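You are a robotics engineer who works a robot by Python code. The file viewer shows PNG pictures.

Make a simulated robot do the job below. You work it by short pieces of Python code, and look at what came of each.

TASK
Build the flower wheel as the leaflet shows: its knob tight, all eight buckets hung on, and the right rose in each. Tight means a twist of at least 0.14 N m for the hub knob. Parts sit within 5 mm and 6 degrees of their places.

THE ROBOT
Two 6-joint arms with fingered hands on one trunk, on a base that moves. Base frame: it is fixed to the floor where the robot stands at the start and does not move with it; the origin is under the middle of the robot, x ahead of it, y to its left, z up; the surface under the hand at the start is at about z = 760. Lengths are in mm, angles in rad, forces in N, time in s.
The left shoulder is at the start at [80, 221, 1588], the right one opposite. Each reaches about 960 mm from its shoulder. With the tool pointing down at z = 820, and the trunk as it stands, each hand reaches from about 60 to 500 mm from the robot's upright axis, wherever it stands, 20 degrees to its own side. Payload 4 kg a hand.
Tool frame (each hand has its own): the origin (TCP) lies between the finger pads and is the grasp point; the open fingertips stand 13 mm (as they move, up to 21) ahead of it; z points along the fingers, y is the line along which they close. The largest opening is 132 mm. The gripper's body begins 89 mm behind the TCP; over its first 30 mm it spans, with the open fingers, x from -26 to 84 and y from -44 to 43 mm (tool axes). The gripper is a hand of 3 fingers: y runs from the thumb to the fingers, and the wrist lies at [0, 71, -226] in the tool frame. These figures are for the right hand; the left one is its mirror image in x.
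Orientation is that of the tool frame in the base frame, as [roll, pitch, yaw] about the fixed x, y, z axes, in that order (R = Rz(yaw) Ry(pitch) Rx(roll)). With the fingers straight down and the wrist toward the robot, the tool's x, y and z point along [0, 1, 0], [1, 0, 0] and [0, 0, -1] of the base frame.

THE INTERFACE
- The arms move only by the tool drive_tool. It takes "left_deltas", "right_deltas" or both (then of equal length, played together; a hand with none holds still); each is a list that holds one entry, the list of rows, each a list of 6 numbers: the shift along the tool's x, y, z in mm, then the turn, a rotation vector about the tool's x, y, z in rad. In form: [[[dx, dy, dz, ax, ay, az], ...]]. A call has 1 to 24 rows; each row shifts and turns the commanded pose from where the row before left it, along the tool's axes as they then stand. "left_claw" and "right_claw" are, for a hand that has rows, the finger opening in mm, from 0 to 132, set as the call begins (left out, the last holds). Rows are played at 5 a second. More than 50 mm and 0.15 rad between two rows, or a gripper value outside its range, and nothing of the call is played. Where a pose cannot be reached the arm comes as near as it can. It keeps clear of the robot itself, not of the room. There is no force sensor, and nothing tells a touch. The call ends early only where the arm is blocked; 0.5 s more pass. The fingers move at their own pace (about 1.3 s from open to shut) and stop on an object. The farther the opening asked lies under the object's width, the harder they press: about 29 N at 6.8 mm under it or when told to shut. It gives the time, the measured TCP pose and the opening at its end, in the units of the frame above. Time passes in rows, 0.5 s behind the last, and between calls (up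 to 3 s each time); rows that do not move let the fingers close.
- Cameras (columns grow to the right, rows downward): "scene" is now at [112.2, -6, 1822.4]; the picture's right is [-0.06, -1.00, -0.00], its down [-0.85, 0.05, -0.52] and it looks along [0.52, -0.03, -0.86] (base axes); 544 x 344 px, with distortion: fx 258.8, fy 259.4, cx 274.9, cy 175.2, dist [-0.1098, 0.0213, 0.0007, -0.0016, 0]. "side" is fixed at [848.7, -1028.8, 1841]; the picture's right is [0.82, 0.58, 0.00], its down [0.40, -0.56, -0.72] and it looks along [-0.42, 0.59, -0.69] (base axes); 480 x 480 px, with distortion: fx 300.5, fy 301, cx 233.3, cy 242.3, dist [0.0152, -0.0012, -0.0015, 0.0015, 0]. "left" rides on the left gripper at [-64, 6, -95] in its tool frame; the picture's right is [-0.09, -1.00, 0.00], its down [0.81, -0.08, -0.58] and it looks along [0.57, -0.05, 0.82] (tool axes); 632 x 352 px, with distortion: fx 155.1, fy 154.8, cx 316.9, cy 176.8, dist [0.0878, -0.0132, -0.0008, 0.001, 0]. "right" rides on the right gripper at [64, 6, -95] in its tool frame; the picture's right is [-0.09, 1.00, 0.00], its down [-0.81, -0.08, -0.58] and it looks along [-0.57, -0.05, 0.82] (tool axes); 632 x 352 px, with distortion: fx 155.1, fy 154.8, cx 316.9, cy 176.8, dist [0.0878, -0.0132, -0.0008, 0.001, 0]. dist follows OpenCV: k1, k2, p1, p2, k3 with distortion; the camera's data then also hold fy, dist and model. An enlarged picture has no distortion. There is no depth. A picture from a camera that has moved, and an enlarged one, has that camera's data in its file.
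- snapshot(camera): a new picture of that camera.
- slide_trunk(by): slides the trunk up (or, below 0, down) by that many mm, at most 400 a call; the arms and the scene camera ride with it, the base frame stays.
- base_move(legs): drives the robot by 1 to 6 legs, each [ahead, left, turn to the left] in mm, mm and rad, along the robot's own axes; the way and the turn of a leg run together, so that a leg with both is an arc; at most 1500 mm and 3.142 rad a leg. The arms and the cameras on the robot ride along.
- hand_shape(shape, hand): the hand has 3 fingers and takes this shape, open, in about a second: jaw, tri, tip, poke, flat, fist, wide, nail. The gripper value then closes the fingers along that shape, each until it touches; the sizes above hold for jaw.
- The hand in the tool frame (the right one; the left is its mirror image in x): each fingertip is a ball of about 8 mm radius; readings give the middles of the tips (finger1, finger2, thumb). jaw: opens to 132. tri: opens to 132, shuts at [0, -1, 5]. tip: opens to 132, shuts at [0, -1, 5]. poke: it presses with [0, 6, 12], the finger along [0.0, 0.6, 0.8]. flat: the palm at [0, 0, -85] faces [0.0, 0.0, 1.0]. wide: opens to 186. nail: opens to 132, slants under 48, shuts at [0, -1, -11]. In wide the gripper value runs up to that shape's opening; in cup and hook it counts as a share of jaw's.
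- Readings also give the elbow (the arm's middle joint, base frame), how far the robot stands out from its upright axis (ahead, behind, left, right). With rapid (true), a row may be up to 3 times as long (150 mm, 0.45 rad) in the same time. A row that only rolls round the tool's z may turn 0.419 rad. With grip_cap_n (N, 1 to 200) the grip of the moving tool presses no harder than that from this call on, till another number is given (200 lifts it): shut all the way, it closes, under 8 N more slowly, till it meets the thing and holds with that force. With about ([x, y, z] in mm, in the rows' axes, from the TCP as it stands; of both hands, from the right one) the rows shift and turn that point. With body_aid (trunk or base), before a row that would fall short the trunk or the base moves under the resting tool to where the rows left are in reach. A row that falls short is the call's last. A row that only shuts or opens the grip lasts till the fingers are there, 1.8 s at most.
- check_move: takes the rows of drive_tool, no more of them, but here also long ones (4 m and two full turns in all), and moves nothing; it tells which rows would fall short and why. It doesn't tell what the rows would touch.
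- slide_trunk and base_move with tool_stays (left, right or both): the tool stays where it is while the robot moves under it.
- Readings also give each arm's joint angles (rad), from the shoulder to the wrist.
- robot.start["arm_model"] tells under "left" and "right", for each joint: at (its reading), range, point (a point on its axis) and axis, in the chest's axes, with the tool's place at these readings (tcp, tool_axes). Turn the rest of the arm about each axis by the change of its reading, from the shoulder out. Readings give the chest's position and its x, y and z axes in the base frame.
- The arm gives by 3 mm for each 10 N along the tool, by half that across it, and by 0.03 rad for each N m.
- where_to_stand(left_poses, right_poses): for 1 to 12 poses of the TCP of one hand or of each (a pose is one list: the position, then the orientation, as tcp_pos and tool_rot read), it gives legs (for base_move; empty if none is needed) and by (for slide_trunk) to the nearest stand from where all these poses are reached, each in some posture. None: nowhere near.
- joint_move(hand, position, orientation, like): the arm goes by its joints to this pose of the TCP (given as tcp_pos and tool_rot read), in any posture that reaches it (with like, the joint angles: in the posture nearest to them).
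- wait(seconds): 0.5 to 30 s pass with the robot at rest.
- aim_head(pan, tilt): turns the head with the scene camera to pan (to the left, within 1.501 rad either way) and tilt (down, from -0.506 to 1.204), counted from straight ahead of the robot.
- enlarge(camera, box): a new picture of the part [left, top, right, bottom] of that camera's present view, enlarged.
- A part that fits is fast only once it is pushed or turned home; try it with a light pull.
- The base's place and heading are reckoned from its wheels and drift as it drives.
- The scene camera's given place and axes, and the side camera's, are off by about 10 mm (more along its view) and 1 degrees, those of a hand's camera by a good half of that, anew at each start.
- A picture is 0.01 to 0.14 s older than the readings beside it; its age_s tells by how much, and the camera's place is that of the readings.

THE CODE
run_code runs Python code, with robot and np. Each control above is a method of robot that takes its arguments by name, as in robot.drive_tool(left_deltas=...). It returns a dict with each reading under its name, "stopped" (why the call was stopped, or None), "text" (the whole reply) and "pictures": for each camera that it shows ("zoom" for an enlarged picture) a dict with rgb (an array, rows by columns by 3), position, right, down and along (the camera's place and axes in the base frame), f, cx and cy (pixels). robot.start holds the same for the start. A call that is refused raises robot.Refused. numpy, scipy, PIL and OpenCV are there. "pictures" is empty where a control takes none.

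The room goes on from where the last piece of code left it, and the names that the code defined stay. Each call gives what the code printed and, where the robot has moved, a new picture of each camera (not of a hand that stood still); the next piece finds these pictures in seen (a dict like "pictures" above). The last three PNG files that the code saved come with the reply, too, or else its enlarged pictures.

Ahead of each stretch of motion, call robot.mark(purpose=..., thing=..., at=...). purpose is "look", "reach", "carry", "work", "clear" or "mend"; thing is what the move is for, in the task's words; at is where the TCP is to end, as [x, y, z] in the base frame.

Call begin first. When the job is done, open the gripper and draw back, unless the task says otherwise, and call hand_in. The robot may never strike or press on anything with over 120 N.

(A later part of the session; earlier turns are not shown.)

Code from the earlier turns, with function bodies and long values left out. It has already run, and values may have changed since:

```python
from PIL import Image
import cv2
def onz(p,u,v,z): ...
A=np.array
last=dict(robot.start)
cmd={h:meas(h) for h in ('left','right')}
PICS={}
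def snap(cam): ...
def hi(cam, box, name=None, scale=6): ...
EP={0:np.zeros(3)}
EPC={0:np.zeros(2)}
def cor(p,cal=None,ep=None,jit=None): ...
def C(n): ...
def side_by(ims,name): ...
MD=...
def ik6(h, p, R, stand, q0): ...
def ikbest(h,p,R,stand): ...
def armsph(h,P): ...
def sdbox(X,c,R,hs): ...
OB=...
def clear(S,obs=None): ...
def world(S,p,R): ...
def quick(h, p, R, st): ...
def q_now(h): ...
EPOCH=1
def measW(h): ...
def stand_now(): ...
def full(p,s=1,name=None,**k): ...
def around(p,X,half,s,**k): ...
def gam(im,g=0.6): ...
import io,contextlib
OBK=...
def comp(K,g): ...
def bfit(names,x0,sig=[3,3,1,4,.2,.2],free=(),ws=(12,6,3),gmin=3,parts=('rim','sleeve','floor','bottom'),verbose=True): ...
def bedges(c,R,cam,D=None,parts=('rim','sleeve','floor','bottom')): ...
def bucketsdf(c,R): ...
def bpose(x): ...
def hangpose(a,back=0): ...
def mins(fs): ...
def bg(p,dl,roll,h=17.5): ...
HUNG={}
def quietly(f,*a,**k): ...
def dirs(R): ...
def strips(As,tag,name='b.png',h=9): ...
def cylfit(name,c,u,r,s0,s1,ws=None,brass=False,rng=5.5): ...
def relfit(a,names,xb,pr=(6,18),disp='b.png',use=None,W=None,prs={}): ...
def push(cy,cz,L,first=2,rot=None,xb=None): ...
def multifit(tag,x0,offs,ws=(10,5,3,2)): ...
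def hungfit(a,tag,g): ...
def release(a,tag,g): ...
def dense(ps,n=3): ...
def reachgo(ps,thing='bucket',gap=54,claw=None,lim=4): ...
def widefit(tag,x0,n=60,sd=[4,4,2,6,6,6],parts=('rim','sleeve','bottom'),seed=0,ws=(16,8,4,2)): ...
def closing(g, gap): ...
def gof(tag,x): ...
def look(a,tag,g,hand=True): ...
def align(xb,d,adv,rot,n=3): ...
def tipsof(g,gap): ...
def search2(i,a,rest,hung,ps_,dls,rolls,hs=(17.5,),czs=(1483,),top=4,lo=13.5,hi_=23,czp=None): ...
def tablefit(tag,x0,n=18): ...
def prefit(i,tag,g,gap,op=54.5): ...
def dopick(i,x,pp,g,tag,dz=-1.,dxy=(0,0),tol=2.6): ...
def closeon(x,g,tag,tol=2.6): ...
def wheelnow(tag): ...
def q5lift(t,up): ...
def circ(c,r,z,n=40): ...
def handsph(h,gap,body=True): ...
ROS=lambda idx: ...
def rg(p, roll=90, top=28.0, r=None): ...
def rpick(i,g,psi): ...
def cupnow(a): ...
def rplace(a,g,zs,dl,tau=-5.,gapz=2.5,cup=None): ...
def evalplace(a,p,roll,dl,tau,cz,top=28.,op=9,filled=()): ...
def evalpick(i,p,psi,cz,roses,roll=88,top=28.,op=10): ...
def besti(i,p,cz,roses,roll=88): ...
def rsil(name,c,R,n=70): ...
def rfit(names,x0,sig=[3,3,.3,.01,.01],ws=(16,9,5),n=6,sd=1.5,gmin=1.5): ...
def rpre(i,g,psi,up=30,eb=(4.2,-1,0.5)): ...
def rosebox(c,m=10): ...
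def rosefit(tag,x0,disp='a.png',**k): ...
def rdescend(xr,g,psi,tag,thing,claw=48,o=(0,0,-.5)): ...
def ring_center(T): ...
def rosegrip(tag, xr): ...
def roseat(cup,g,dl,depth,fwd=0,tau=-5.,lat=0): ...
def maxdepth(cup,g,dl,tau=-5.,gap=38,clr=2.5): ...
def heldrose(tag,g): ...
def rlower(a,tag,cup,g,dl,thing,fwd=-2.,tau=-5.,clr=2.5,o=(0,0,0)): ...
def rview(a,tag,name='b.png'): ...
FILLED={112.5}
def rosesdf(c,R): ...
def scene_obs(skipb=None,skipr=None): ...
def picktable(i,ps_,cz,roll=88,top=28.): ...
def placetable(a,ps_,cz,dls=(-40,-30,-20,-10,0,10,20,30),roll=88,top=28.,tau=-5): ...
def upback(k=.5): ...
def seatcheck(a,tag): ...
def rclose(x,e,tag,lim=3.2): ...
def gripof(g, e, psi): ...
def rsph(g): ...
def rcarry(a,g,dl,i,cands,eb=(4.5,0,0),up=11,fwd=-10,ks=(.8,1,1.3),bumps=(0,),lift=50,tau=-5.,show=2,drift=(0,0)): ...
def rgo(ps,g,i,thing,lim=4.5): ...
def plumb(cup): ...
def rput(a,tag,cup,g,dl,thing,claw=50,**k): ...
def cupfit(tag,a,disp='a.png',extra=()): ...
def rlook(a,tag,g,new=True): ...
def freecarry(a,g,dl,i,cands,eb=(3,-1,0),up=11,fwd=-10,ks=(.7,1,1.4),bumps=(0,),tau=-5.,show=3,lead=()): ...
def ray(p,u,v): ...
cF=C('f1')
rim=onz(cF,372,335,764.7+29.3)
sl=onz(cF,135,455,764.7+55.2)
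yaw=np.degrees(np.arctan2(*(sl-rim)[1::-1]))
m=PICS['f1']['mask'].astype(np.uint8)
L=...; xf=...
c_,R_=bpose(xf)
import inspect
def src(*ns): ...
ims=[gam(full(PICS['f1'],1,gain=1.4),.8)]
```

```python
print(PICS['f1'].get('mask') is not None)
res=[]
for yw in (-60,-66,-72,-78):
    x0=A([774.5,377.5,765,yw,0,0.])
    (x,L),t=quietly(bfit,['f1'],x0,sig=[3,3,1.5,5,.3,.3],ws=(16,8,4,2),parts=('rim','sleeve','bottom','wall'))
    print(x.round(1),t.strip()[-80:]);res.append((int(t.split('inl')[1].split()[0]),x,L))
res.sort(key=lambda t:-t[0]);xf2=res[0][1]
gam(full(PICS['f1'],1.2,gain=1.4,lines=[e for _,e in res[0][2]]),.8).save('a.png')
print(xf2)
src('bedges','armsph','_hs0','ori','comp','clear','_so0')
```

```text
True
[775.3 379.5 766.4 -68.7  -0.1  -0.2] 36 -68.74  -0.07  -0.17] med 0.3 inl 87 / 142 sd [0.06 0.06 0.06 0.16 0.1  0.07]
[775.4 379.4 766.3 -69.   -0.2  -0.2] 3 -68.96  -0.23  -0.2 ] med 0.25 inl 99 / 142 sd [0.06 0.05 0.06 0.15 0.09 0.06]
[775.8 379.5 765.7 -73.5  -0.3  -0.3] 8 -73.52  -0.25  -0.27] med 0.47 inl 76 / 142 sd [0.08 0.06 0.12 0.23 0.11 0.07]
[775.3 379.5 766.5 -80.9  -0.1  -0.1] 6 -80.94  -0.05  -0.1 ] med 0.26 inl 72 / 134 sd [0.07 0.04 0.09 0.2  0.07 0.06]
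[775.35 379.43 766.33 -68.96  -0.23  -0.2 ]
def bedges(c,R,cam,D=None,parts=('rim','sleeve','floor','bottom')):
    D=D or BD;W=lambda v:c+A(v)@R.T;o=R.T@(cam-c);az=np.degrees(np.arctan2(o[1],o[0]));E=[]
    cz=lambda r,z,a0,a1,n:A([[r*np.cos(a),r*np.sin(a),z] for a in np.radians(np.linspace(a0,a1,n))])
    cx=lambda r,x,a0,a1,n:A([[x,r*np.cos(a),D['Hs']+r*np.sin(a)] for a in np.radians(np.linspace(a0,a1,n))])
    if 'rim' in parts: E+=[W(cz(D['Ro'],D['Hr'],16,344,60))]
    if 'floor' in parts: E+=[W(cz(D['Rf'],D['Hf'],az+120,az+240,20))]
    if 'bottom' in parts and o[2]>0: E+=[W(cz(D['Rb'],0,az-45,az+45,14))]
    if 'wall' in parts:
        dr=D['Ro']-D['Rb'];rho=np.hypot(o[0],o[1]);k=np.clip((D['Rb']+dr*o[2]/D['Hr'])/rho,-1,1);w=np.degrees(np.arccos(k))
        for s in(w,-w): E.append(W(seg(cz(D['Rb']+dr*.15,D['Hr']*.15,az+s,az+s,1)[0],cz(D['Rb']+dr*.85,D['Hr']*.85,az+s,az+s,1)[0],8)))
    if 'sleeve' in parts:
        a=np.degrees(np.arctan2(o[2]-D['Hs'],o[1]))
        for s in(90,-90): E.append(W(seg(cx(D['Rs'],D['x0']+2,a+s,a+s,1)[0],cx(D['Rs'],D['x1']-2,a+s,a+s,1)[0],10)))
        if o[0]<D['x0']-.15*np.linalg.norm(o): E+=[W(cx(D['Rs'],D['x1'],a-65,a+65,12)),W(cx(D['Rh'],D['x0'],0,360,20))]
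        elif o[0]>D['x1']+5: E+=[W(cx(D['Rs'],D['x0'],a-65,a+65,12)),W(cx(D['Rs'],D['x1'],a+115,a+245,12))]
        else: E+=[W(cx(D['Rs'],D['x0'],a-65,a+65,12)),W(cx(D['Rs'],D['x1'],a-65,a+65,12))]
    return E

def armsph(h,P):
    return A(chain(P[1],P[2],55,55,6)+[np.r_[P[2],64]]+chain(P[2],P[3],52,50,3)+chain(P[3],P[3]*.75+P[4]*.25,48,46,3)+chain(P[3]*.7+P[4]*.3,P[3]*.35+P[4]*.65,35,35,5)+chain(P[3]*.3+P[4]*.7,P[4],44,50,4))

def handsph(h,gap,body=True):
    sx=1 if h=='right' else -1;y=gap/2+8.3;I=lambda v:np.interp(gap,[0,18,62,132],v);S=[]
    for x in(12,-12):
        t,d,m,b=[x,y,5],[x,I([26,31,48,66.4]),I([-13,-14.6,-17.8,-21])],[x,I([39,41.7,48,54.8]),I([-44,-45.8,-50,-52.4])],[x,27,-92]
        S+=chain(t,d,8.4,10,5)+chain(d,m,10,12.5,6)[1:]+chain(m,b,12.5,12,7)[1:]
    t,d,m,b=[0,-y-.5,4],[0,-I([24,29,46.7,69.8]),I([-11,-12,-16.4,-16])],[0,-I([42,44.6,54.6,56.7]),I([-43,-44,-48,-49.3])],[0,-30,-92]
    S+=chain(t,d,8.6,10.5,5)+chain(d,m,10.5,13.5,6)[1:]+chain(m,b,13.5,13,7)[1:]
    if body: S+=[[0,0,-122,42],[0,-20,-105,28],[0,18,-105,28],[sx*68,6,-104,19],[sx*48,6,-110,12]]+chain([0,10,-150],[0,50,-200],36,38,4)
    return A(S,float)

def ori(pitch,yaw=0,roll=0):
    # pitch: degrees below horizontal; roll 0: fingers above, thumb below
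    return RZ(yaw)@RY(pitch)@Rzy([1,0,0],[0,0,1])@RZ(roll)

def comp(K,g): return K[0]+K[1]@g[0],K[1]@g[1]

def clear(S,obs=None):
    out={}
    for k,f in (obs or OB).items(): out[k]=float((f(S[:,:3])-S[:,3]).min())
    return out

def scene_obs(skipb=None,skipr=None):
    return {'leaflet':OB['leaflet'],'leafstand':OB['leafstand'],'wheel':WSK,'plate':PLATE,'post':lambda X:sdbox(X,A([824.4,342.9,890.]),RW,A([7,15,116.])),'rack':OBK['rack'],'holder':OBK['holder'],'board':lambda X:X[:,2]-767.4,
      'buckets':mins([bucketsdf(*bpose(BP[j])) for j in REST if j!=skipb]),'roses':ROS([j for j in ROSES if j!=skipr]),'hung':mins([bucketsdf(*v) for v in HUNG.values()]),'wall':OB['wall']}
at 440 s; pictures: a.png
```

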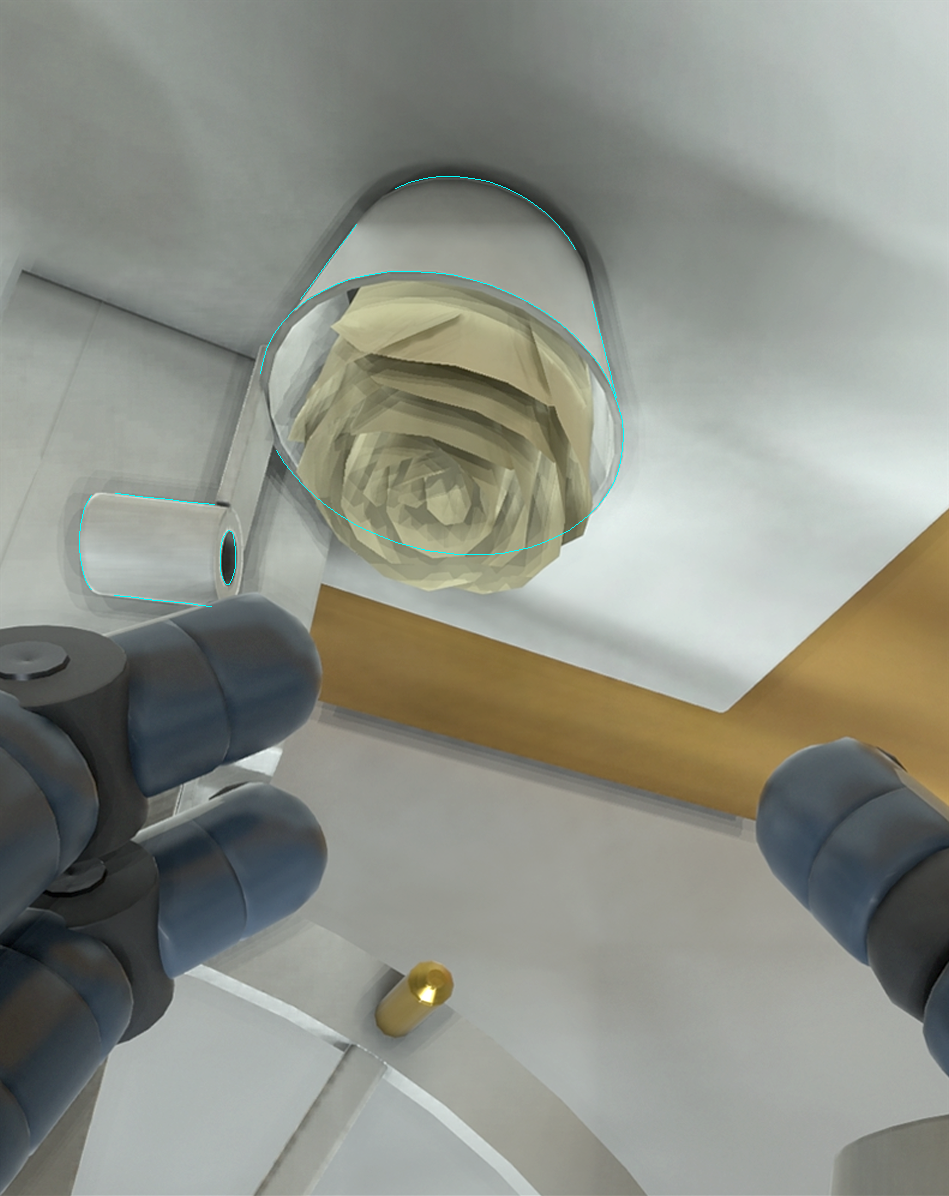

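```python
xf=A([775.35,379.43,766.0,-69,0,0.]);a=-112.5
st=stand_now();print(st,q_now('left').round(2))
OBS=scene_obs();OBS.pop('board');print(OBS.keys())
def ev(p,dl,roll,h=17.5,cz=None):
    st=stand_now();st=(st[0],st[1],cz or st[2],st[3]);g,gap=bg(p,dl,roll,h);o={}
    H=handsph('left',gap+8);c,Rb=bpose(xf);P,R=comp((c,Rb),g)
    q,e,Pj=ikbest('left',P,R,st)
    if e>.3: return None
    S=np.vstack([armsph('left',Pj),world(H,P,R)]);cl=clear(S,OBS);o['pick']={k:round(v) for k,v in cl.items() if v<25};o['q0']=q.round(1);o['x0']=round(np.linalg.norm(Pj[4]-Pj[1]))
    Y=(world(H,P,R)[:,:3]-c)@Rb;o['strap']=round(float((sdbox(Y,A([26,0,35.]),np.eye(3),A([1.2,5,19]))-H[:,3]).min()),1);o['sl']=round(float((sdbox(Y,A([33.5,0,54.2]),np.eye(3),A([8.5,6.5,6.5]))-H[:,3]).min()),1)
    for back,tag in((0,'h'),(28,'b')):
        P,R=comp(hangpose(a,back),g);q,e,Pj=ikbest('left',P,R,st)
        if e>.3: return None
        S=np.vstack([armsph('left',Pj),world(H,P,R)]);cl=clear(S,OBS);o[tag]={k:round(v) for k,v in cl.items() if v<25};o['q'+tag]=q.round(1);o['x'+tag]=round(np.linalg.norm(Pj[4]-Pj[1]))
    o['tips']=tipsof(g,gap).round(1)
    o['s']=min([min(list(o[k].values())+[25]) for k in('pick','h','b')]+[o['strap']*2,o['sl']*2,(2+min(o['q0'][4],o['qh'][4],o['qb'][4]))*100])
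    return o
res=[]
for p in(40,46,52,58,64):
    for dl in(10,20,30,40,50):
        o=ev(p,dl,90)
        if o is None: print(p,dl,'no');continue
        print(p,dl,'s %.0f'%o['s'],'pick',o['pick'],'st',o['strap'],o['sl'],'h',o['h'],'b',o['b'],'q5',o['q0'][4],o['qh'][4],o['qb'][4],'x',o['x0'],o['xh'],o['tips'])
```

```text
(np.float64(48.698698904645276), np.float64(-113.4348776154535), np.float64(1498.7), np.float64(-19.77546758096049)) [ 0.79  0.48  0.84 -0.8  -0.93 -1.09]
dict_keys(['leaflet', 'leafstand', 'wheel', 'plate', 'post', 'rack', 'holder', 'buckets', 'roses', 'hung', 'wall'])
40 10 no
40 20 no
40 30 no
40 40 no
40 50 no
46 10 no
46 20 no
46 30 no
46 40 no
46 50 no
52 10 no
52 20 no
52 30 no
52 40 no
52 50 no
58 10 no
58 20 no
58 30 no
58 40 no
58 50 no
64 10 no
64 20 no
64 30 no
64 40 no
64 50 no
at 440 s; pictures: none, as the robot has not moved
```

```python
for cz in(1450,1410,1370):
  for p in(46,52,58,64):
    for dl in(20,30,40):
        o=ev(p,dl,90,cz=cz)
        if o is None: print(cz,p,dl,'no');continue
        print(cz,p,dl,'s %.0f'%o['s'],'pick',o['pick'],'st',o['strap'],o['sl'],'h',o['h'],'b',o['b'],'q5',o['q0'][4],o['qh'][4],o['qb'][4],'x',o['x0'],o['xh'],o['tips'])
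```

```text
1450 46 20 no
1450 46 30 no
1450 46 40 no
1450 52 20 no
1450 52 30 no
1450 52 40 s -31 pick {'leaflet': -31, 'leafstand': 21, 'plate': 2, 'hung': 0} st 3.9 13.8 h {'leaflet': -8, 'wheel': 3, 'plate': 11, 'post': 15, 'hung': -10} b {'leaflet': -16, 'hung': 15} q5 -0.2 -1.2 -1.2 x 720 696 [ 9.3 24.1 17.5]
1450 58 20 no
1450 58 30 no
1450 58 40 s -21 pick {'leaflet': -21, 'plate': 3, 'hung': -4} st 3.9 13.8 h {'leaflet': 8, 'wheel': 2, 'plate': 10, 'post': 14, 'hung': -11} b {'leaflet': -6, 'hung': 10} q5 -0.2 -1.2 -1.3 x 716 701 [10.3 23.  17.5]
1450 64 20 no
1450 64 30 no
1450 64 40 s -30 pick {'leaflet': -6, 'wheel': 21, 'plate': 4, 'hung': -7} st 3.9 13.3 h {'wheel': 1, 'plate': 10, 'post': 13, 'hung': -30} b {'leaflet': 4, 'hung': -7} q5 -0.3 -1.3 -1.3 x 716 709 [11.3 21.9 17.5]
1410 46 20 no
1410 46 30 s -37 pick {'leaflet': -37, 'leafstand': 2, 'plate': 1, 'hung': -6} st 7.9 17.5 h {'leaflet': -31, 'wheel': 8, 'plate': 11, 'post': 19, 'hung': 13} b {'leaflet': -31, 'hung': 20} q5 -0.5 -1.1 -1.1 x 715 653 [ 8.4 25.1 17.5]
1410 46 40 no
1410 52 20 no
1410 52 30 s -34 pick {'leaflet': -34, 'leafstand': 20, 'plate': 2, 'hung': -11} st 8.1 17.8 h {'leaflet': -32, 'wheel': 8, 'plate': 11, 'post': 19, 'hung': 15} b {'leaflet': -34, 'hung': 21} q5 -0.5 -1.2 -1.2 x 707 656 [ 9.3 24.1 17.5]
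1410 52 40 s -38 pick {'leaflet': -38, 'leafstand': 15, 'plate': 2, 'hung': 0} st 3.9 13.8 h {'leaflet': -34, 'wheel': 3, 'plate': 11, 'post': 15, 'hung': -10} b {'leaflet': -34, 'hung': 15} q5 -0.4 -1.3 -1.3 x 693 671 [ 9.3 24.1 17.5]
1410 58 20 s -29 pick {'leaflet': -23, 'wheel': 20, 'plate': 3, 'hung': -24} st 12.8 21.5 h {'leaflet': -25, 'wheel': 13, 'plate': 14, 'post': 22, 'hung': 17} b {'leaflet': -29, 'hung': 25} q5 -0.5 -1.1 -1.1 x 717 652 [10.3 23.  17.5]
1410 58 30 no
1410 58 40 s -31 pick {'leaflet': -31, 'plate': 3, 'hung': -4} st 3.9 13.8 h {'leaflet': -20, 'wheel': 2, 'plate': 10, 'post': 14, 'hung': -11} b {'leaflet': -25, 'hung': 10} q5 -0.5 -1.4 -1.4 x 691 677 [10.3 23.  17.5]
1410 64 20 s -21 pick {'leaflet': -19, 'wheel': 13, 'plate': 4, 'hung': -21} st 12.8 21.5 h {'leaflet': -21, 'wheel': 12, 'plate': 14, 'post': 22, 'hung': 1} b {'leaflet': -19} q5 -0.5 -1.2 -1.2 x 711 662 [11.3 21.9 17.5]
1410 64 30 s -31 pick {'leaflet': -31, 'wheel': 18, 'plate': 4, 'hung': -15} st 8.2 17.8 h {'leaflet': -15, 'wheel': 6, 'plate': 10, 'post': 18, 'hung': -16} b {'leaflet': -19, 'hung': 10} q5 -0.5 -1.3 -1.3 x 700 673 [11.3 21.9 17.5]
1410 64 40 s -35 pick {'leaflet': -35, 'wheel': 21, 'plate': 4, 'hung': -7} st 3.9 13.3 h {'leaflet': -6, 'wheel': 1, 'plate': 10, 'post': 13, 'hung': -30} b {'leaflet': -21, 'hung': -7} q5 -0.5 -1.4 -1.4 x 691 687 [11.3 21.9 17.5]
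1370 46 20 s -37 pick {'leaflet': -37, 'leafstand': 5, 'plate': 1, 'hung': -18} st 12.6 20.9 h {'leaflet': -35, 'wheel': 13, 'plate': 14, 'post': 21, 'hung': 15} b {'leaflet': -35, 'hung': 24} q5 -0.7 -1.0 -1.0 x 710 617 [ 8.4 25.1 17.5]
1370 46 30 no
1370 46 40 s -42 pick {'leaflet': -36, 'leafstand': -9, 'plate': 1, 'hung': 6} st 3.8 13.8 h {'leaflet': -42, 'wheel': 3, 'plate': 11, 'post': 16, 'hung': -1} b {'leaflet': -37, 'hung': 17} q5 -0.5 -1.3 -1.3 x 672 645 [ 8.4 25.1 17.5]
1370 52 20 s -37 pick {'leaflet': -37, 'leafstand': 19, 'plate': 2, 'hung': -23} st 12.7 21.4 h {'leaflet': -32, 'wheel': 13, 'plate': 14, 'post': 21, 'hung': 16} b {'leaflet': -33, 'hung': 24} q5 -0.7 -1.1 -1.1 x 701 622 [ 9.3 24.1 17.5]
1370 52 30 no
1370 52 40 s -47 pick {'leaflet': -31, 'leafstand': 7, 'plate': 2, 'hung': 0} st 3.9 13.8 h {'leaflet': -47, 'wheel': 3, 'plate': 11, 'post': 15, 'hung': -10} b {'leaflet': -33, 'hung': 15} q5 -0.5 -1.4 -1.4 x 668 649 [ 9.3 24.1 17.5]
1370 58 20 no
1370 58 30 s -40 pick {'leaflet': -38, 'plate': 3, 'hung': -15} st 8.2 17.8 h {'leaflet': -40, 'wheel': 7, 'plate': 11, 'post': 19, 'hung': 6} b {'leaflet': -35, 'hung': 22} q5 -0.6 -1.3 -1.3 x 679 641 [10.3 23.  17.5]
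1370 58 40 s -40 pick {'leaflet': -35, 'leafstand': 23, 'plate': 3, 'hung': -4} st 3.9 13.8 h {'leaflet': -40, 'wheel': 2, 'plate': 10, 'post': 14, 'hung': -11} b {'leaflet': -36, 'hung': 10} q5 -0.6 -1.4 -1.5 x 666 656 [10.3 23.  17.5]
1370 64 20 no
1370 64 30 s -36 pick {'leaflet': -32, 'wheel': 18, 'plate': 4, 'hung': -15} st 8.2 17.8 h {'leaflet': -36, 'wheel': 6, 'plate': 10, 'post': 18, 'hung': -16} b {'leaflet': -31, 'hung': 10} q5 -0.7 -1.4 -1.4 x 676 652 [11.3 21.9 17.5]
1370 64 40 s -43 pick {'leaflet': -33, 'wheel': 21, 'plate': 4, 'hung': -7} st 3.9 13.3 h {'leaflet': -34, 'wheel': 1, 'plate': 10, 'post': 13, 'hung': -30} b {'leaflet': -43, 'hung': -7} q5 -0.7 -1.5 -1.5 x 667 666 [11.3 21.9 17.5]
at 440 s; pictures: none, as the robot has not moved
```

```python
def evp(x,p,dl,roll,cz,h=19,op=8,hungd=False):
    st=stand_now();st=(st[0],st[1],cz,st[3]);g,gap=bg(p,dl,roll,h);o={}
    H=handsph('left',gap+op);c,Rb=bpose(x);P,R=comp((c,Rb),g)
    if quick('left',P,R,st)[0]>716: return None
    q,e,Pj=ik6('left',P,R,st,q_now('left'))
    if e>.3: q,e,Pj=ikbest('left',P,R,st)
    if e>.3: return None
    ob=dict(OBS);ob.pop('hung');ob.update({'h%g'%k:mins([bucketsdf(*v)]+([rosesdf(*v)] if k in FILLED else [])) for k,v in HUNG.items()})
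    S=np.vstack([armsph('left',Pj),world(H,P,R)]);cl=clear(S,ob)
    Y=(world(H,P,R)[:,:3]-c)@Rb;cl['strap']=float((sdbox(Y,A([26,0,35.]),np.eye(3),A([1.2,5,19]))-H[:,3]).min());d=np.c_[np.hypot(Y[:,1],Y[:,2]-54.2)-6.5,np.abs(Y[:,0]-33.5)-8.5]
    cl['sl']=float((np.linalg.norm(np.maximum(d,0),axis=1)+np.minimum(d.max(1),0)-H[:,3]).min())
    return {k:round(v) for k,v in cl.items() if v<15},round(np.linalg.norm(Pj[4]-Pj[1])),round(q[4],2),tipsof(g,gap).round(0)
for p in(62,68,74):
    for dl in(45,55,65,75,85,95,105):
        best=None
        for cz in(1499,1480,1460,1440,1420):
            o=evp(xf,p,dl,90,cz)
            if o is not None: best=(cz,o);break
        print(p,dl,'psi',dl-69,best)
```

```text
62 45 psi -24 (1440, ({'leaflet': -22, 'plate': 5, 'h-157.5': -2, 'strap': 2, 'sl': 13}, 705, np.float64(-0.38), array([12., 24., 19.])))
62 55 psi -14 (1460, ({'leaflet': -10, 'plate': 5, 'h-67.5': 9, 'h-157.5': 8, 'strap': 0, 'sl': 8}, 713, np.float64(-0.37), array([12., 24., 19.])))
62 65 psi -4 (1460, ({'leaflet': -9, 'plate': 5, 'h-67.5': 5, 'strap': 1, 'sl': 1}, 712, np.float64(-0.51), array([12., 24., 19.])))
62 75 psi 6 (1460, ({'leaflet': -5, 'plate': 5, 'h-67.5': 4, 'strap': 1, 'sl': -5}, 715, np.float64(-0.64), array([12., 24., 19.])))
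62 85 psi 16 (1440, ({'leaflet': -20, 'plate': 0, 'post': 10, 'h-67.5': 1, 'strap': 0, 'sl': -9}, 707, np.float64(-0.85), array([12., 24., 19.])))
62 95 psi 26 (1420, ({'leaflet': -25, 'wheel': 14, 'plate': -4, 'post': 6, 'h-67.5': -2, 'h22.5': 2, 'strap': -1, 'sl': -9}, 704, np.float64(-1.04), array([12., 24., 19.])))
62 105 psi 36 None
68 45 psi -24 (1440, ({'leaflet': -10, 'plate': 6, 'h-67.5': 12, 'h-157.5': -4, 'strap': 2, 'sl': 12}, 708, np.float64(-0.46), array([14., 23., 19.])))
68 55 psi -14 (1440, ({'leaflet': -13, 'plate': 6, 'h-67.5': 7, 'h-157.5': 4, 'strap': 0, 'sl': 6}, 706, np.float64(-0.55), array([14., 23., 19.])))
68 65 psi -4 (1440, ({'leaflet': -13, 'plate': 6, 'h-67.5': 5, 'h-157.5': 12, 'strap': 1, 'sl': -1}, 706, np.float64(-0.67), array([14., 23., 19.])))
68 75 psi 6 (1440, ({'leaflet': -8, 'plate': 6, 'h-67.5': 5, 'strap': 0, 'sl': -7}, 710, np.float64(-0.78), array([14., 23., 19.])))
68 85 psi 16 (1420, ({'leaflet': -16, 'plate': 1, 'post': 11, 'h-67.5': 1, 'h22.5': 11, 'h67.5': 12, 'strap': 0, 'sl': -9}, 705, np.float64(-0.97), array([14., 23., 19.])))
68 95 psi 26 (1420, ({'leaflet': 2, 'wheel': 9, 'plate': -4, 'post': 6, 'h-67.5': -1, 'h22.5': -6, 'h67.5': 6, 'strap': -1, 'sl': -9}, 715, np.float64(-1.07), array([14., 23., 19.])))
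68 105 psi 36 None
74 45 psi -24 (1440, ({'leaflet': 1, 'wheel': 9, 'plate': 8, 'h-67.5': 9, 'h-157.5': -3, 'strap': 2, 'sl': 10}, 713, np.float64(-0.51), array([15., 21., 19.])))
74 55 psi -14 (1440, ({'leaflet': 2, 'wheel': 12, 'plate': 8, 'h-67.5': 6, 'h-157.5': 2, 'strap': 0, 'sl': 4}, 714, np.float64(-0.61), array([15., 21., 19.])))
74 65 psi -4 (1420, ({'leaflet': -12, 'wheel': 14, 'plate': 8, 'h-67.5': 5, 'h-157.5': 8, 'h67.5': 11, 'strap': 0, 'sl': -3}, 705, np.float64(-0.81), array([15., 21., 19.])))
74 75 psi 6 (1420, ({'leaflet': -1, 'wheel': 14, 'plate': 7, 'h-67.5': 4, 'h-157.5': 14, 'h67.5': 2, 'strap': 0, 'sl': -9}, 710, np.float64(-0.91), array([15., 21., 19.])))
74 85 psi 16 None
74 95 psi 26 None
74 105 psi 36 None
at 440 s; pictures: none, as the robot has not moved
```

```python
p=snap('side');Image.fromarray(p['rgb']).resize((1100,1100),Image.BICUBIC).save('a.png')
p=snap('scene');Image.fromarray(p['rgb']).resize((1360,860),Image.BICUBIC).save('b.png')
print(last['text'])
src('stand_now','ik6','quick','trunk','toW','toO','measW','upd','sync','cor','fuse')
print(OB.keys(),OBK.keys())
```

```text
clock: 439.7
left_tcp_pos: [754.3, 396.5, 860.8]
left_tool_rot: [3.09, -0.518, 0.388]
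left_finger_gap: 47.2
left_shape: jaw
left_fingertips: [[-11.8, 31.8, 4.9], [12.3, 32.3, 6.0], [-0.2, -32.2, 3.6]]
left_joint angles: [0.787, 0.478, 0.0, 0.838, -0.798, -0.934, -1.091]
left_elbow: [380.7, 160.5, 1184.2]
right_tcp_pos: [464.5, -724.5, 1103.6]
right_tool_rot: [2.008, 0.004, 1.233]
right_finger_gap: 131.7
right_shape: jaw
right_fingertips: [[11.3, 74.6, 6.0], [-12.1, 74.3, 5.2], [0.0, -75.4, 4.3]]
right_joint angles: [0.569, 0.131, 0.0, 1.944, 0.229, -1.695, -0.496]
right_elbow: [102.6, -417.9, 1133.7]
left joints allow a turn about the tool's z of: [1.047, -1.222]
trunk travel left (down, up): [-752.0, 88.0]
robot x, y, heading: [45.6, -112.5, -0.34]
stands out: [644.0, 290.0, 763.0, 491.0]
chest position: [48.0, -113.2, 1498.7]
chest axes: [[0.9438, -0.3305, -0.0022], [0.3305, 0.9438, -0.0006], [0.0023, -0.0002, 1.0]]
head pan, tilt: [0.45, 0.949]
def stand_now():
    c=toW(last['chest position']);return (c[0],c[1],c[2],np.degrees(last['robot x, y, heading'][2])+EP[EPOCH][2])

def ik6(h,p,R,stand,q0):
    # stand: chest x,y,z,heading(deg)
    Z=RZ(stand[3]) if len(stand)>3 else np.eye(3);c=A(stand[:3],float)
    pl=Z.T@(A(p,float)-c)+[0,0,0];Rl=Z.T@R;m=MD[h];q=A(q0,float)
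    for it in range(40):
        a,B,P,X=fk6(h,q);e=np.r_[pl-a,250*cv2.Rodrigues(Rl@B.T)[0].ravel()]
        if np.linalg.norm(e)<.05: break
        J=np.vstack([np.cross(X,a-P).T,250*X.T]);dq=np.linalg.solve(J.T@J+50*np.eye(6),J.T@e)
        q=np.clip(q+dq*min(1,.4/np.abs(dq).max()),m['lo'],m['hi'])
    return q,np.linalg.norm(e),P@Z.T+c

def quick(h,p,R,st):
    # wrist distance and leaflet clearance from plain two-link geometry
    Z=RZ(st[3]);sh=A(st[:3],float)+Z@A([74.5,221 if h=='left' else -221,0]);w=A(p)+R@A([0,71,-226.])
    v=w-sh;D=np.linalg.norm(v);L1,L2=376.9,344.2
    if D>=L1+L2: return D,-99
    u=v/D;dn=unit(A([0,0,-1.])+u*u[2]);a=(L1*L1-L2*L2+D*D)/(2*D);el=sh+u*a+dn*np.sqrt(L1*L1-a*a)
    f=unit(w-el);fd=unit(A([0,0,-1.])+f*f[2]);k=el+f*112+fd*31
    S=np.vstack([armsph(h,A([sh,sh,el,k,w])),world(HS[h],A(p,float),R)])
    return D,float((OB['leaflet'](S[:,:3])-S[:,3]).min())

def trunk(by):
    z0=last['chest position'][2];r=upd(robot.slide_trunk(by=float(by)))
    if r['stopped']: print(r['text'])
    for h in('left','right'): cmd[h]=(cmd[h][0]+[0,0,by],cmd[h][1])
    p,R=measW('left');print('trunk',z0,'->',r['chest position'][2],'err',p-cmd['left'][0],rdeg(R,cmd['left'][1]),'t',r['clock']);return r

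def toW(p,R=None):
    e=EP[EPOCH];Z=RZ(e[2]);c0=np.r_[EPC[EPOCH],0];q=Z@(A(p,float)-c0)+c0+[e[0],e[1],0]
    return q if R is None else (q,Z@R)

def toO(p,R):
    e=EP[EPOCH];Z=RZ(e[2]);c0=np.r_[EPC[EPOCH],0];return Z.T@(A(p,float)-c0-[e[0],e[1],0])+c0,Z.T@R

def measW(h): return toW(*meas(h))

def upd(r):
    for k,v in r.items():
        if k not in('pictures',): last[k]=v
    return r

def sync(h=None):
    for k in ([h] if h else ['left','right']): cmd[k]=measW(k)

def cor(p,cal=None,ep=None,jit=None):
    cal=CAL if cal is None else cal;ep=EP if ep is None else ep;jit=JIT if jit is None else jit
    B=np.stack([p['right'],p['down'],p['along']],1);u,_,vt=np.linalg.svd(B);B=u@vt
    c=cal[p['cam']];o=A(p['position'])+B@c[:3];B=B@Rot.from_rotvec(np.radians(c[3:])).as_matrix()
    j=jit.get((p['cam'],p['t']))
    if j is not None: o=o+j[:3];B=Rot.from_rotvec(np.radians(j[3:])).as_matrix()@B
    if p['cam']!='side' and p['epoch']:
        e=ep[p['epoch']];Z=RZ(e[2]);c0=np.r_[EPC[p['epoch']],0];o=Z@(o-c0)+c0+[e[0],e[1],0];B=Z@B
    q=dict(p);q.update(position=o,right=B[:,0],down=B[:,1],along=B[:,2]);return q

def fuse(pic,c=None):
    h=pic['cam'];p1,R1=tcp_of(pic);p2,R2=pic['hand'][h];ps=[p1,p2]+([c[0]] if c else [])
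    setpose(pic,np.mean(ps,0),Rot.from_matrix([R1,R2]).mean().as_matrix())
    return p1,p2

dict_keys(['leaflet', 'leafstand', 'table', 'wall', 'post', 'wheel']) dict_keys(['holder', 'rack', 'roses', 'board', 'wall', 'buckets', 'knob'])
at 440 s; pictures: a.png, b.png
```

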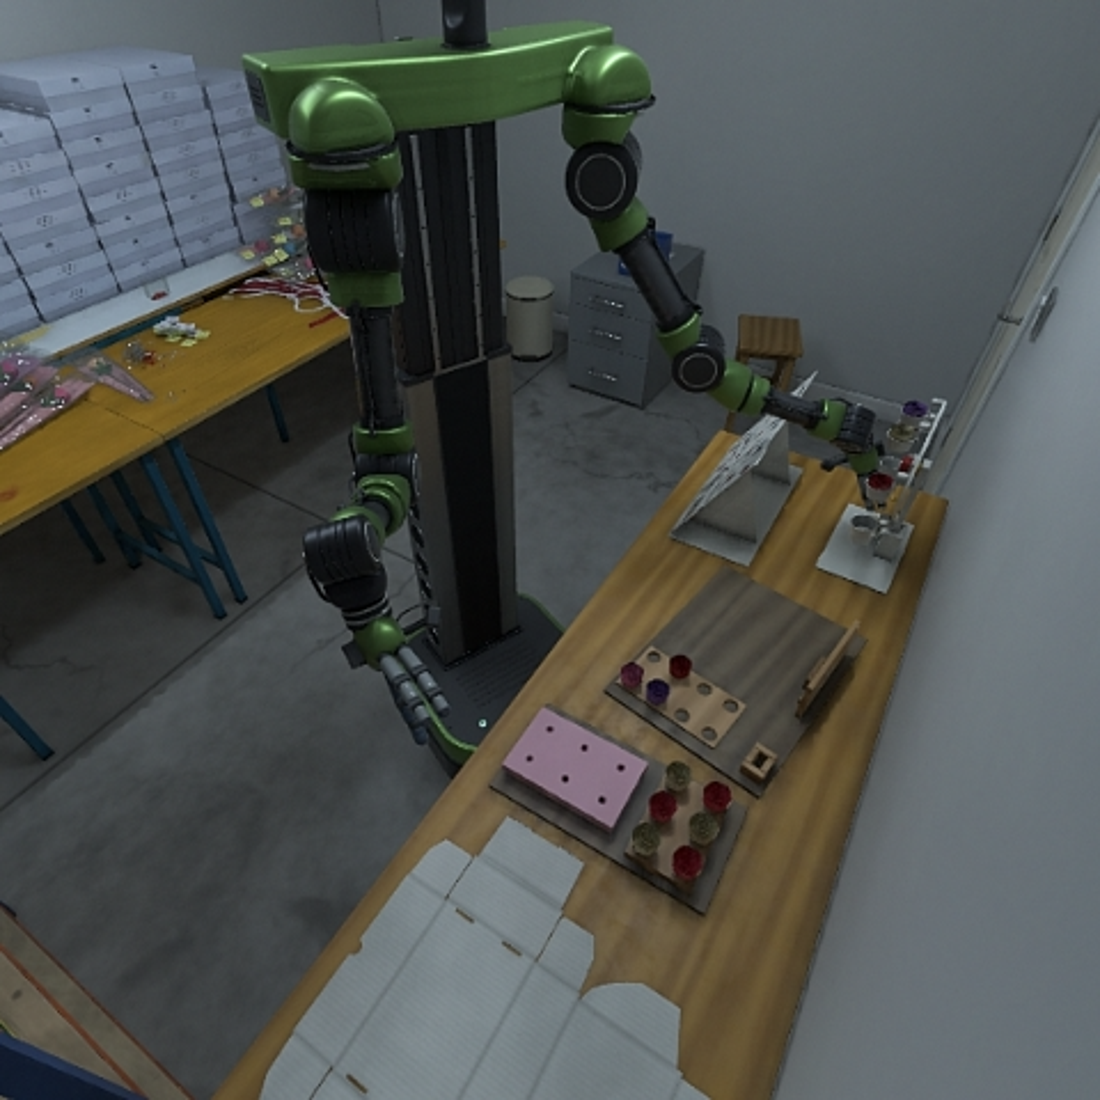

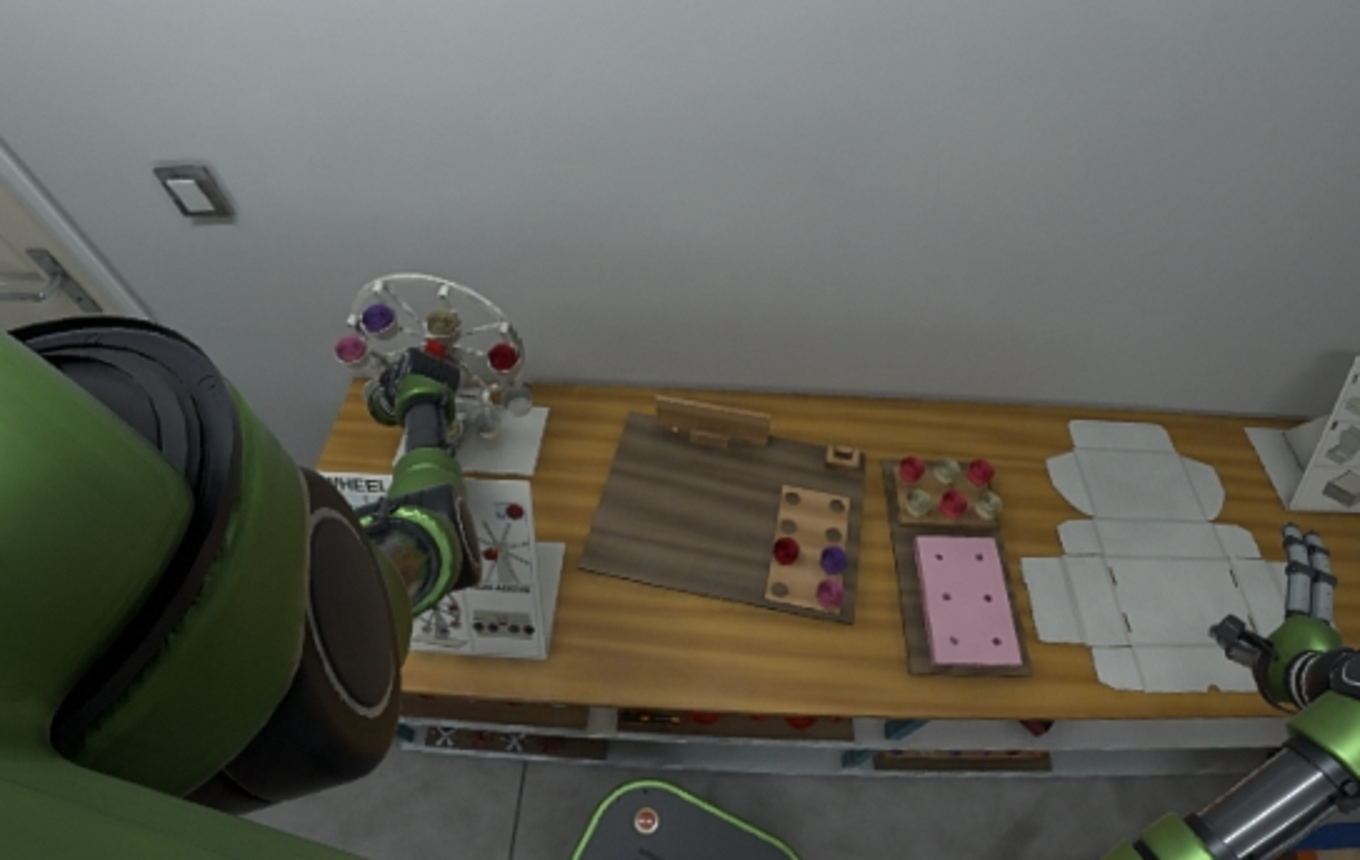

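```python
print(MD['left']['lo'],MD['left']['hi'],EP,EPC,EPOCH)
try: src('fk6')
except: pass
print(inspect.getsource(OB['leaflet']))
st=stand_now();g,gap=bg(62,60,90,19);P,R=comp(bpose(xf),g)
for cz in(1460,1466,1470):
    s_=(st[0],st[1],cz,st[3]);q,e,Pj=ik6('left',P,R,s_,q_now('left'));S=np.vstack([armsph('left',Pj),world(handsph('left',54),P,R)]);d=OB['leaflet'](S[:,:3])-S[:,3];i=d.argmin()
    print(cz,q.round(2),round(e,1),np.linalg.norm(Pj[4]-Pj[1]).round(),i,S[i].round(),d[i].round(1));
print(Pj.round());print(d[:24].round())
# base corner and shelves in the scene picture
p=snap('scene');c=cor(p) if 'cam' in p else None
print(p.keys())
```

```text
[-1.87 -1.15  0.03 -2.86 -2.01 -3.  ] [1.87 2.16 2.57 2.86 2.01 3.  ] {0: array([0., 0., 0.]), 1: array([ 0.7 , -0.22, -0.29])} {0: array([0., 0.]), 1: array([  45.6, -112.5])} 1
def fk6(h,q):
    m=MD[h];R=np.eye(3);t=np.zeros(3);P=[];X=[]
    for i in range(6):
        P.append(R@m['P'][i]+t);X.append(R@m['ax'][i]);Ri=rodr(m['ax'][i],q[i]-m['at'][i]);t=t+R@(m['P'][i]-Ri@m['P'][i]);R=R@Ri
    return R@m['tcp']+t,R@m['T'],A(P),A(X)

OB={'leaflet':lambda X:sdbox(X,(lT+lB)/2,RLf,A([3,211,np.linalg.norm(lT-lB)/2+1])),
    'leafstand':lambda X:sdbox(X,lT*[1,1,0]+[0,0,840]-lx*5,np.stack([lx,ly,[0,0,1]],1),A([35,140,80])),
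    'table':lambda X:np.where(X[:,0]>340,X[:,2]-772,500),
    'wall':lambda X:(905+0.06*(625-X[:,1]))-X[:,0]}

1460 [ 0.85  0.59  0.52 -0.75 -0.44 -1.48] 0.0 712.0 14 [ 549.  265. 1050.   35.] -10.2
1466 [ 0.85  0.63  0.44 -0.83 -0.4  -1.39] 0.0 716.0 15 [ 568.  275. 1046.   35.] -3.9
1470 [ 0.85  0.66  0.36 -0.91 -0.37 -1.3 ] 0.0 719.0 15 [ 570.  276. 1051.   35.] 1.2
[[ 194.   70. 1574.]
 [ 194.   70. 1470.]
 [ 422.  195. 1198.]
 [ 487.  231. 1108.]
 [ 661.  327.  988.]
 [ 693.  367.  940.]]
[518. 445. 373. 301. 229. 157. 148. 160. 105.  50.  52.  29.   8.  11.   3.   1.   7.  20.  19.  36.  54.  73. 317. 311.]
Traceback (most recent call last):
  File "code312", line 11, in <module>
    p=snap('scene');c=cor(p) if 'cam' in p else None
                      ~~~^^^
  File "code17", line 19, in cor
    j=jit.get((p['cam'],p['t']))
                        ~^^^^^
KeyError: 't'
at 440 s; pictures: none, as the robot has not moved
```

```python
ST0=stand_now()
def evs(K,p,dl,roll,s_,h=19,op=8,czs=range(1580,1400,-10),xmax=712):
    g,gap=bg(p,dl,roll,h);H=handsph('left',gap+op);P,R=comp(K,g)
    for cz in czs:
        st=(s_[0],s_[1],cz,s_[3])
        if quick('left',P,R,st)[0]<=xmax: break
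    else: return None
    q,e,Pj=ik6('left',P,R,st,q_now('left'))
    if e>.3: q,e,Pj=ikbest('left',P,R,st)
    if e>.3: return None
    ob=dict(OBS);ob.pop('hung');ob.update({'h%g'%k:mins([bucketsdf(*v)]+([rosesdf(*v)] if k in FILLED else [])) for k,v in HUNG.items()})
    cl=clear(np.vstack([armsph('left',Pj),world(H,P,R)]),ob)
    return cz,{k:round(v) for k,v in cl.items() if v<15 or k=='leaflet'},q.round(2).tolist()
for dy in(0,100,200,300,400):
    s_=(ST0[0]-.06*dy,ST0[1]+dy,0,ST0[3]);print('dy',dy)
    for p in(58,66):
        print('  pick',p,evs(bpose(xf),p,57,90,s_))
        print('  turned',p,evs(bpose([755,380,770,-30,0,0]),p,57,90,s_))
        print('  regr',p,evs(bpose([755,380,766,-30,0,0]),p,20,90,s_))
    print('  hang',evs(hangpose(a,0),58,18,90,s_))
```

```text
dy 0
  pick 58 (1460, {'leaflet': -24, 'plate': 5, 'h-67.5': 10, 'h-157.5': 13}, [0.88, 0.56, 0.55, -0.66, -0.34, -1.57])
  turned 58 (1460, {'leaflet': -13, 'plate': 9, 'h-67.5': 2}, [0.73, 0.56, 0.58, -0.99, -0.94, -0.73])
  regr 58 (1480, {'leaflet': -28, 'plate': 5}, [0.89, 0.53, 0.54, -0.78, -0.32, -1.43])
  pick 66 (1450, {'leaflet': -7, 'plate': 6, 'h-67.5': 7, 'h-157.5': 7}, [0.84, 0.6, 0.57, -0.64, -0.5, -1.67])
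  turned 66 (1440, {'leaflet': -11, 'plate': 10, 'h-67.5': 1, 'h22.5': 7}, [0.73, 0.6, 0.61, -0.87, -1.07, -0.95])
  regr 66 (1470, {'leaflet': -10, 'plate': 6, 'h-67.5': 13}, [0.86, 0.56, 0.57, -0.7, -0.49, -1.59])
  hang (1500, {'leaflet': 24, 'wheel': 13, 'h-157.5': 15}, [0.77, 0.54, 0.62, -0.97, -0.83, -0.88])
dy 100
  pick 58 (1490, {'leaflet': -24, 'plate': 5, 'h-67.5': 10, 'h-157.5': 13}, [0.69, 0.46, 0.63, -0.91, -0.43, -1.21])
  turned 58 (1480, {'leaflet': -11, 'plate': 9, 'h-67.5': 2}, [0.54, 0.5, 0.61, -0.98, -1.07, -0.6])
  regr 58 (1510, {'leaflet': -28, 'plate': 5}, [0.7, 0.43, 0.6, -1.02, -0.43, -1.07])
  pick 66 (1490, {'leaflet': 2, 'plate': 6, 'h-67.5': 7, 'h-157.5': 7}, [0.67, 0.54, 0.55, -0.86, -0.55, -1.32])
  turned 66 (1470, {'leaflet': -1, 'plate': 10, 'h-67.5': 1, 'h22.5': 7}, [0.55, 0.56, 0.58, -0.88, -1.15, -0.77])
  regr 66 (1510, {'leaflet': -1, 'plate': 6, 'h-67.5': 13}, [0.67, 0.51, 0.53, -0.94, -0.54, -1.21])
  hang (1530, {'leaflet': 30, 'wheel': 13, 'h-157.5': 15}, [0.58, 0.49, 0.6, -1.01, -0.94, -0.69])
dy 200
  pick 58 (1510, {'leaflet': -19, 'plate': 5, 'h-67.5': 10, 'h-157.5': 13}, [0.49, 0.44, 0.6, -1.08, -0.56, -0.9])
  turned 58 (1490, {'leaflet': -3, 'plate': 9, 'h-67.5': 2}, [0.33, 0.52, 0.53, -0.96, -1.19, -0.44])
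  regr 58 (1530, {'leaflet': -23, 'plate': 5}, [0.48, 0.42, 0.55, -1.17, -0.56, -0.77])
  pick 66 (1500, {'leaflet': -1, 'plate': 6, 'h-67.5': 7, 'h-157.5': 7}, [0.47, 0.48, 0.61, -0.92, -0.69, -1.14])
  turned 66 (1480, {'leaflet': 6, 'plate': 10, 'h-67.5': 1, 'h22.5': 7}, [0.36, 0.57, 0.53, -0.85, -1.26, -0.62])
  regr 66 (1520, {'leaflet': -3, 'plate': 6, 'h-67.5': 13}, [0.47, 0.45, 0.59, -0.97, -0.69, -1.04])
  hang (1540, {'leaflet': 33, 'wheel': 13, 'h-157.5': 15}, [0.38, 0.49, 0.57, -1.0, -1.07, -0.54])
dy 300
  pick 58 (1510, {'leaflet': -17, 'plate': 5, 'h-67.5': 10, 'h-157.5': 13}, [0.27, 0.45, 0.57, -1.1, -0.71, -0.74])
  turned 58 (1470, {'leaflet': -9, 'plate': 9, 'h-67.5': 2}, [0.14, 0.54, 0.56, -0.88, -1.36, -0.37])
  regr 58 (1520, {'leaflet': -28, 'plate': 5}, [0.26, 0.39, 0.63, -1.09, -0.75, -0.72])
  pick 66 (1500, {'leaflet': 2, 'plate': 6, 'h-67.5': 7, 'h-157.5': 7}, [0.27, 0.5, 0.57, -0.95, -0.83, -0.96])
  turned 66 (1460, {'leaflet': -3, 'plate': 10, 'h-67.5': 1, 'h22.5': 7}, [0.17, 0.58, 0.58, -0.79, -1.42, -0.54])
  regr 66 (1520, {'leaflet': 0, 'plate': 6, 'h-67.5': 13}, [0.26, 0.48, 0.54, -0.99, -0.83, -0.87])
  hang (1530, {'leaflet': 34, 'wheel': 13, 'h-157.5': 15}, [0.18, 0.53, 0.54, -0.94, -1.22, -0.44])
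dy 400
  pick 58 (1490, {'leaflet': -19, 'plate': 5, 'h-67.5': 10, 'h-157.5': 13}, [0.07, 0.5, 0.55, -1.05, -0.88, -0.66])
  turned 58 (1430, {'leaflet': -22, 'plate': 9, 'h-67.5': 2}, [-0.04, 0.62, 0.56, -0.82, -1.53, -0.32])
  regr 58 (1500, {'leaflet': -30, 'plate': 5}, [0.05, 0.45, 0.61, -1.03, -0.93, -0.64])
  pick 66 (1470, {'leaflet': -7, 'plate': 6, 'h-67.5': 7, 'h-157.5': 7}, [0.07, 0.53, 0.62, -0.89, -1.01, -0.91])
  turned 66 (1420, {'leaflet': -13, 'plate': 10, 'h-67.5': 1, 'h22.5': 7}, [-0.0, 0.65, 0.58, -0.73, -1.58, -0.47])
  regr 66 (1490, {'leaflet': -9, 'plate': 6, 'h-67.5': 13}, [0.06, 0.5, 0.6, -0.91, -1.02, -0.84])
  hang (1490, {'leaflet': 24, 'wheel': 13, 'h-157.5': 15}, [-0.01, 0.57, 0.6, -0.87, -1.41, -0.41])
at 440 s; pictures: none, as the robot has not moved
```

```python
print({k:v for k,v in robot.start.items() if k not in('pictures','text','arm_model')})
ps_=hi('scene',[140,250,400,344],'bs',scale=4);pd_=hi('side',[160,240,280,350],'bd',scale=6)
gam(full(ps_,1.4,gain=1.8),.8).save('a.png');gam(full(pd_,1.4,gain=2),.8).save('b.png')
print(ps_['rgb'].shape,pd_['rgb'].shape,C('bs')['position'])
print([k for k,v in PICS.items() if v['cam']=='scene' and v['epoch']==0])
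```

```text
{'stopped': None, 'clock': 0.0, 'left_tcp_pos': [584.2, 92.0, 970.4], 'left_tool_rot': [-3.14, -0.001, 1.572], 'left_finger_gap': 132.0, 'left_shape': 'jaw', 'left_fingertips': [[-11.8, 73.5, 4.9], [11.7, 73.9, 4.7], [0.3, -74.9, 3.8]], 'left_joint angles': [-0.222, 0.667, 0.0, 0.665, 0.155, -2.012, 0.237], 'left_elbow': [333.5, 162.3, 1315.3], 'right_tcp_pos': [581.2, -356.1, 971.3], 'right_tool_rot': [-3.139, -0.002, 1.571], 'right_finger_gap': 131.7, 'right_shape': 'jaw', 'right_fingertips': [[11.3, 74.6, 6.0], [-12.1, 74.3, 5.2], [0.0, -75.4, 4.3]], 'right_joint angles': [0.236, 0.654, 0.0, 0.689, -0.168, -2.023, -0.255], 'right_elbow': [330.1, -280.2, 1309.4], 'trunk travel left (down, up)': [-840.0, 0.0], 'robot x, y, heading': [0.9, -1.7, -0.002], 'stands out': [716.0, 290.0, 305.0, 405.0], 'chest position': [4.5, -1.3, 1587.5], 'chest axes': [[1.0, 0.0, -0.0035], [0.0, 1.0, 0.0007], [0.0035, -0.0007, 1.0]], 'head pan, tilt': [-0.061, 1.025]}
(415, 1079, 3) (658, 719, 3) [ 156.85 -115.17 1729.3 ]
['s1', 's2', 's3', 's4', 's5']
at 440 s; pictures: a.png, b.png
```

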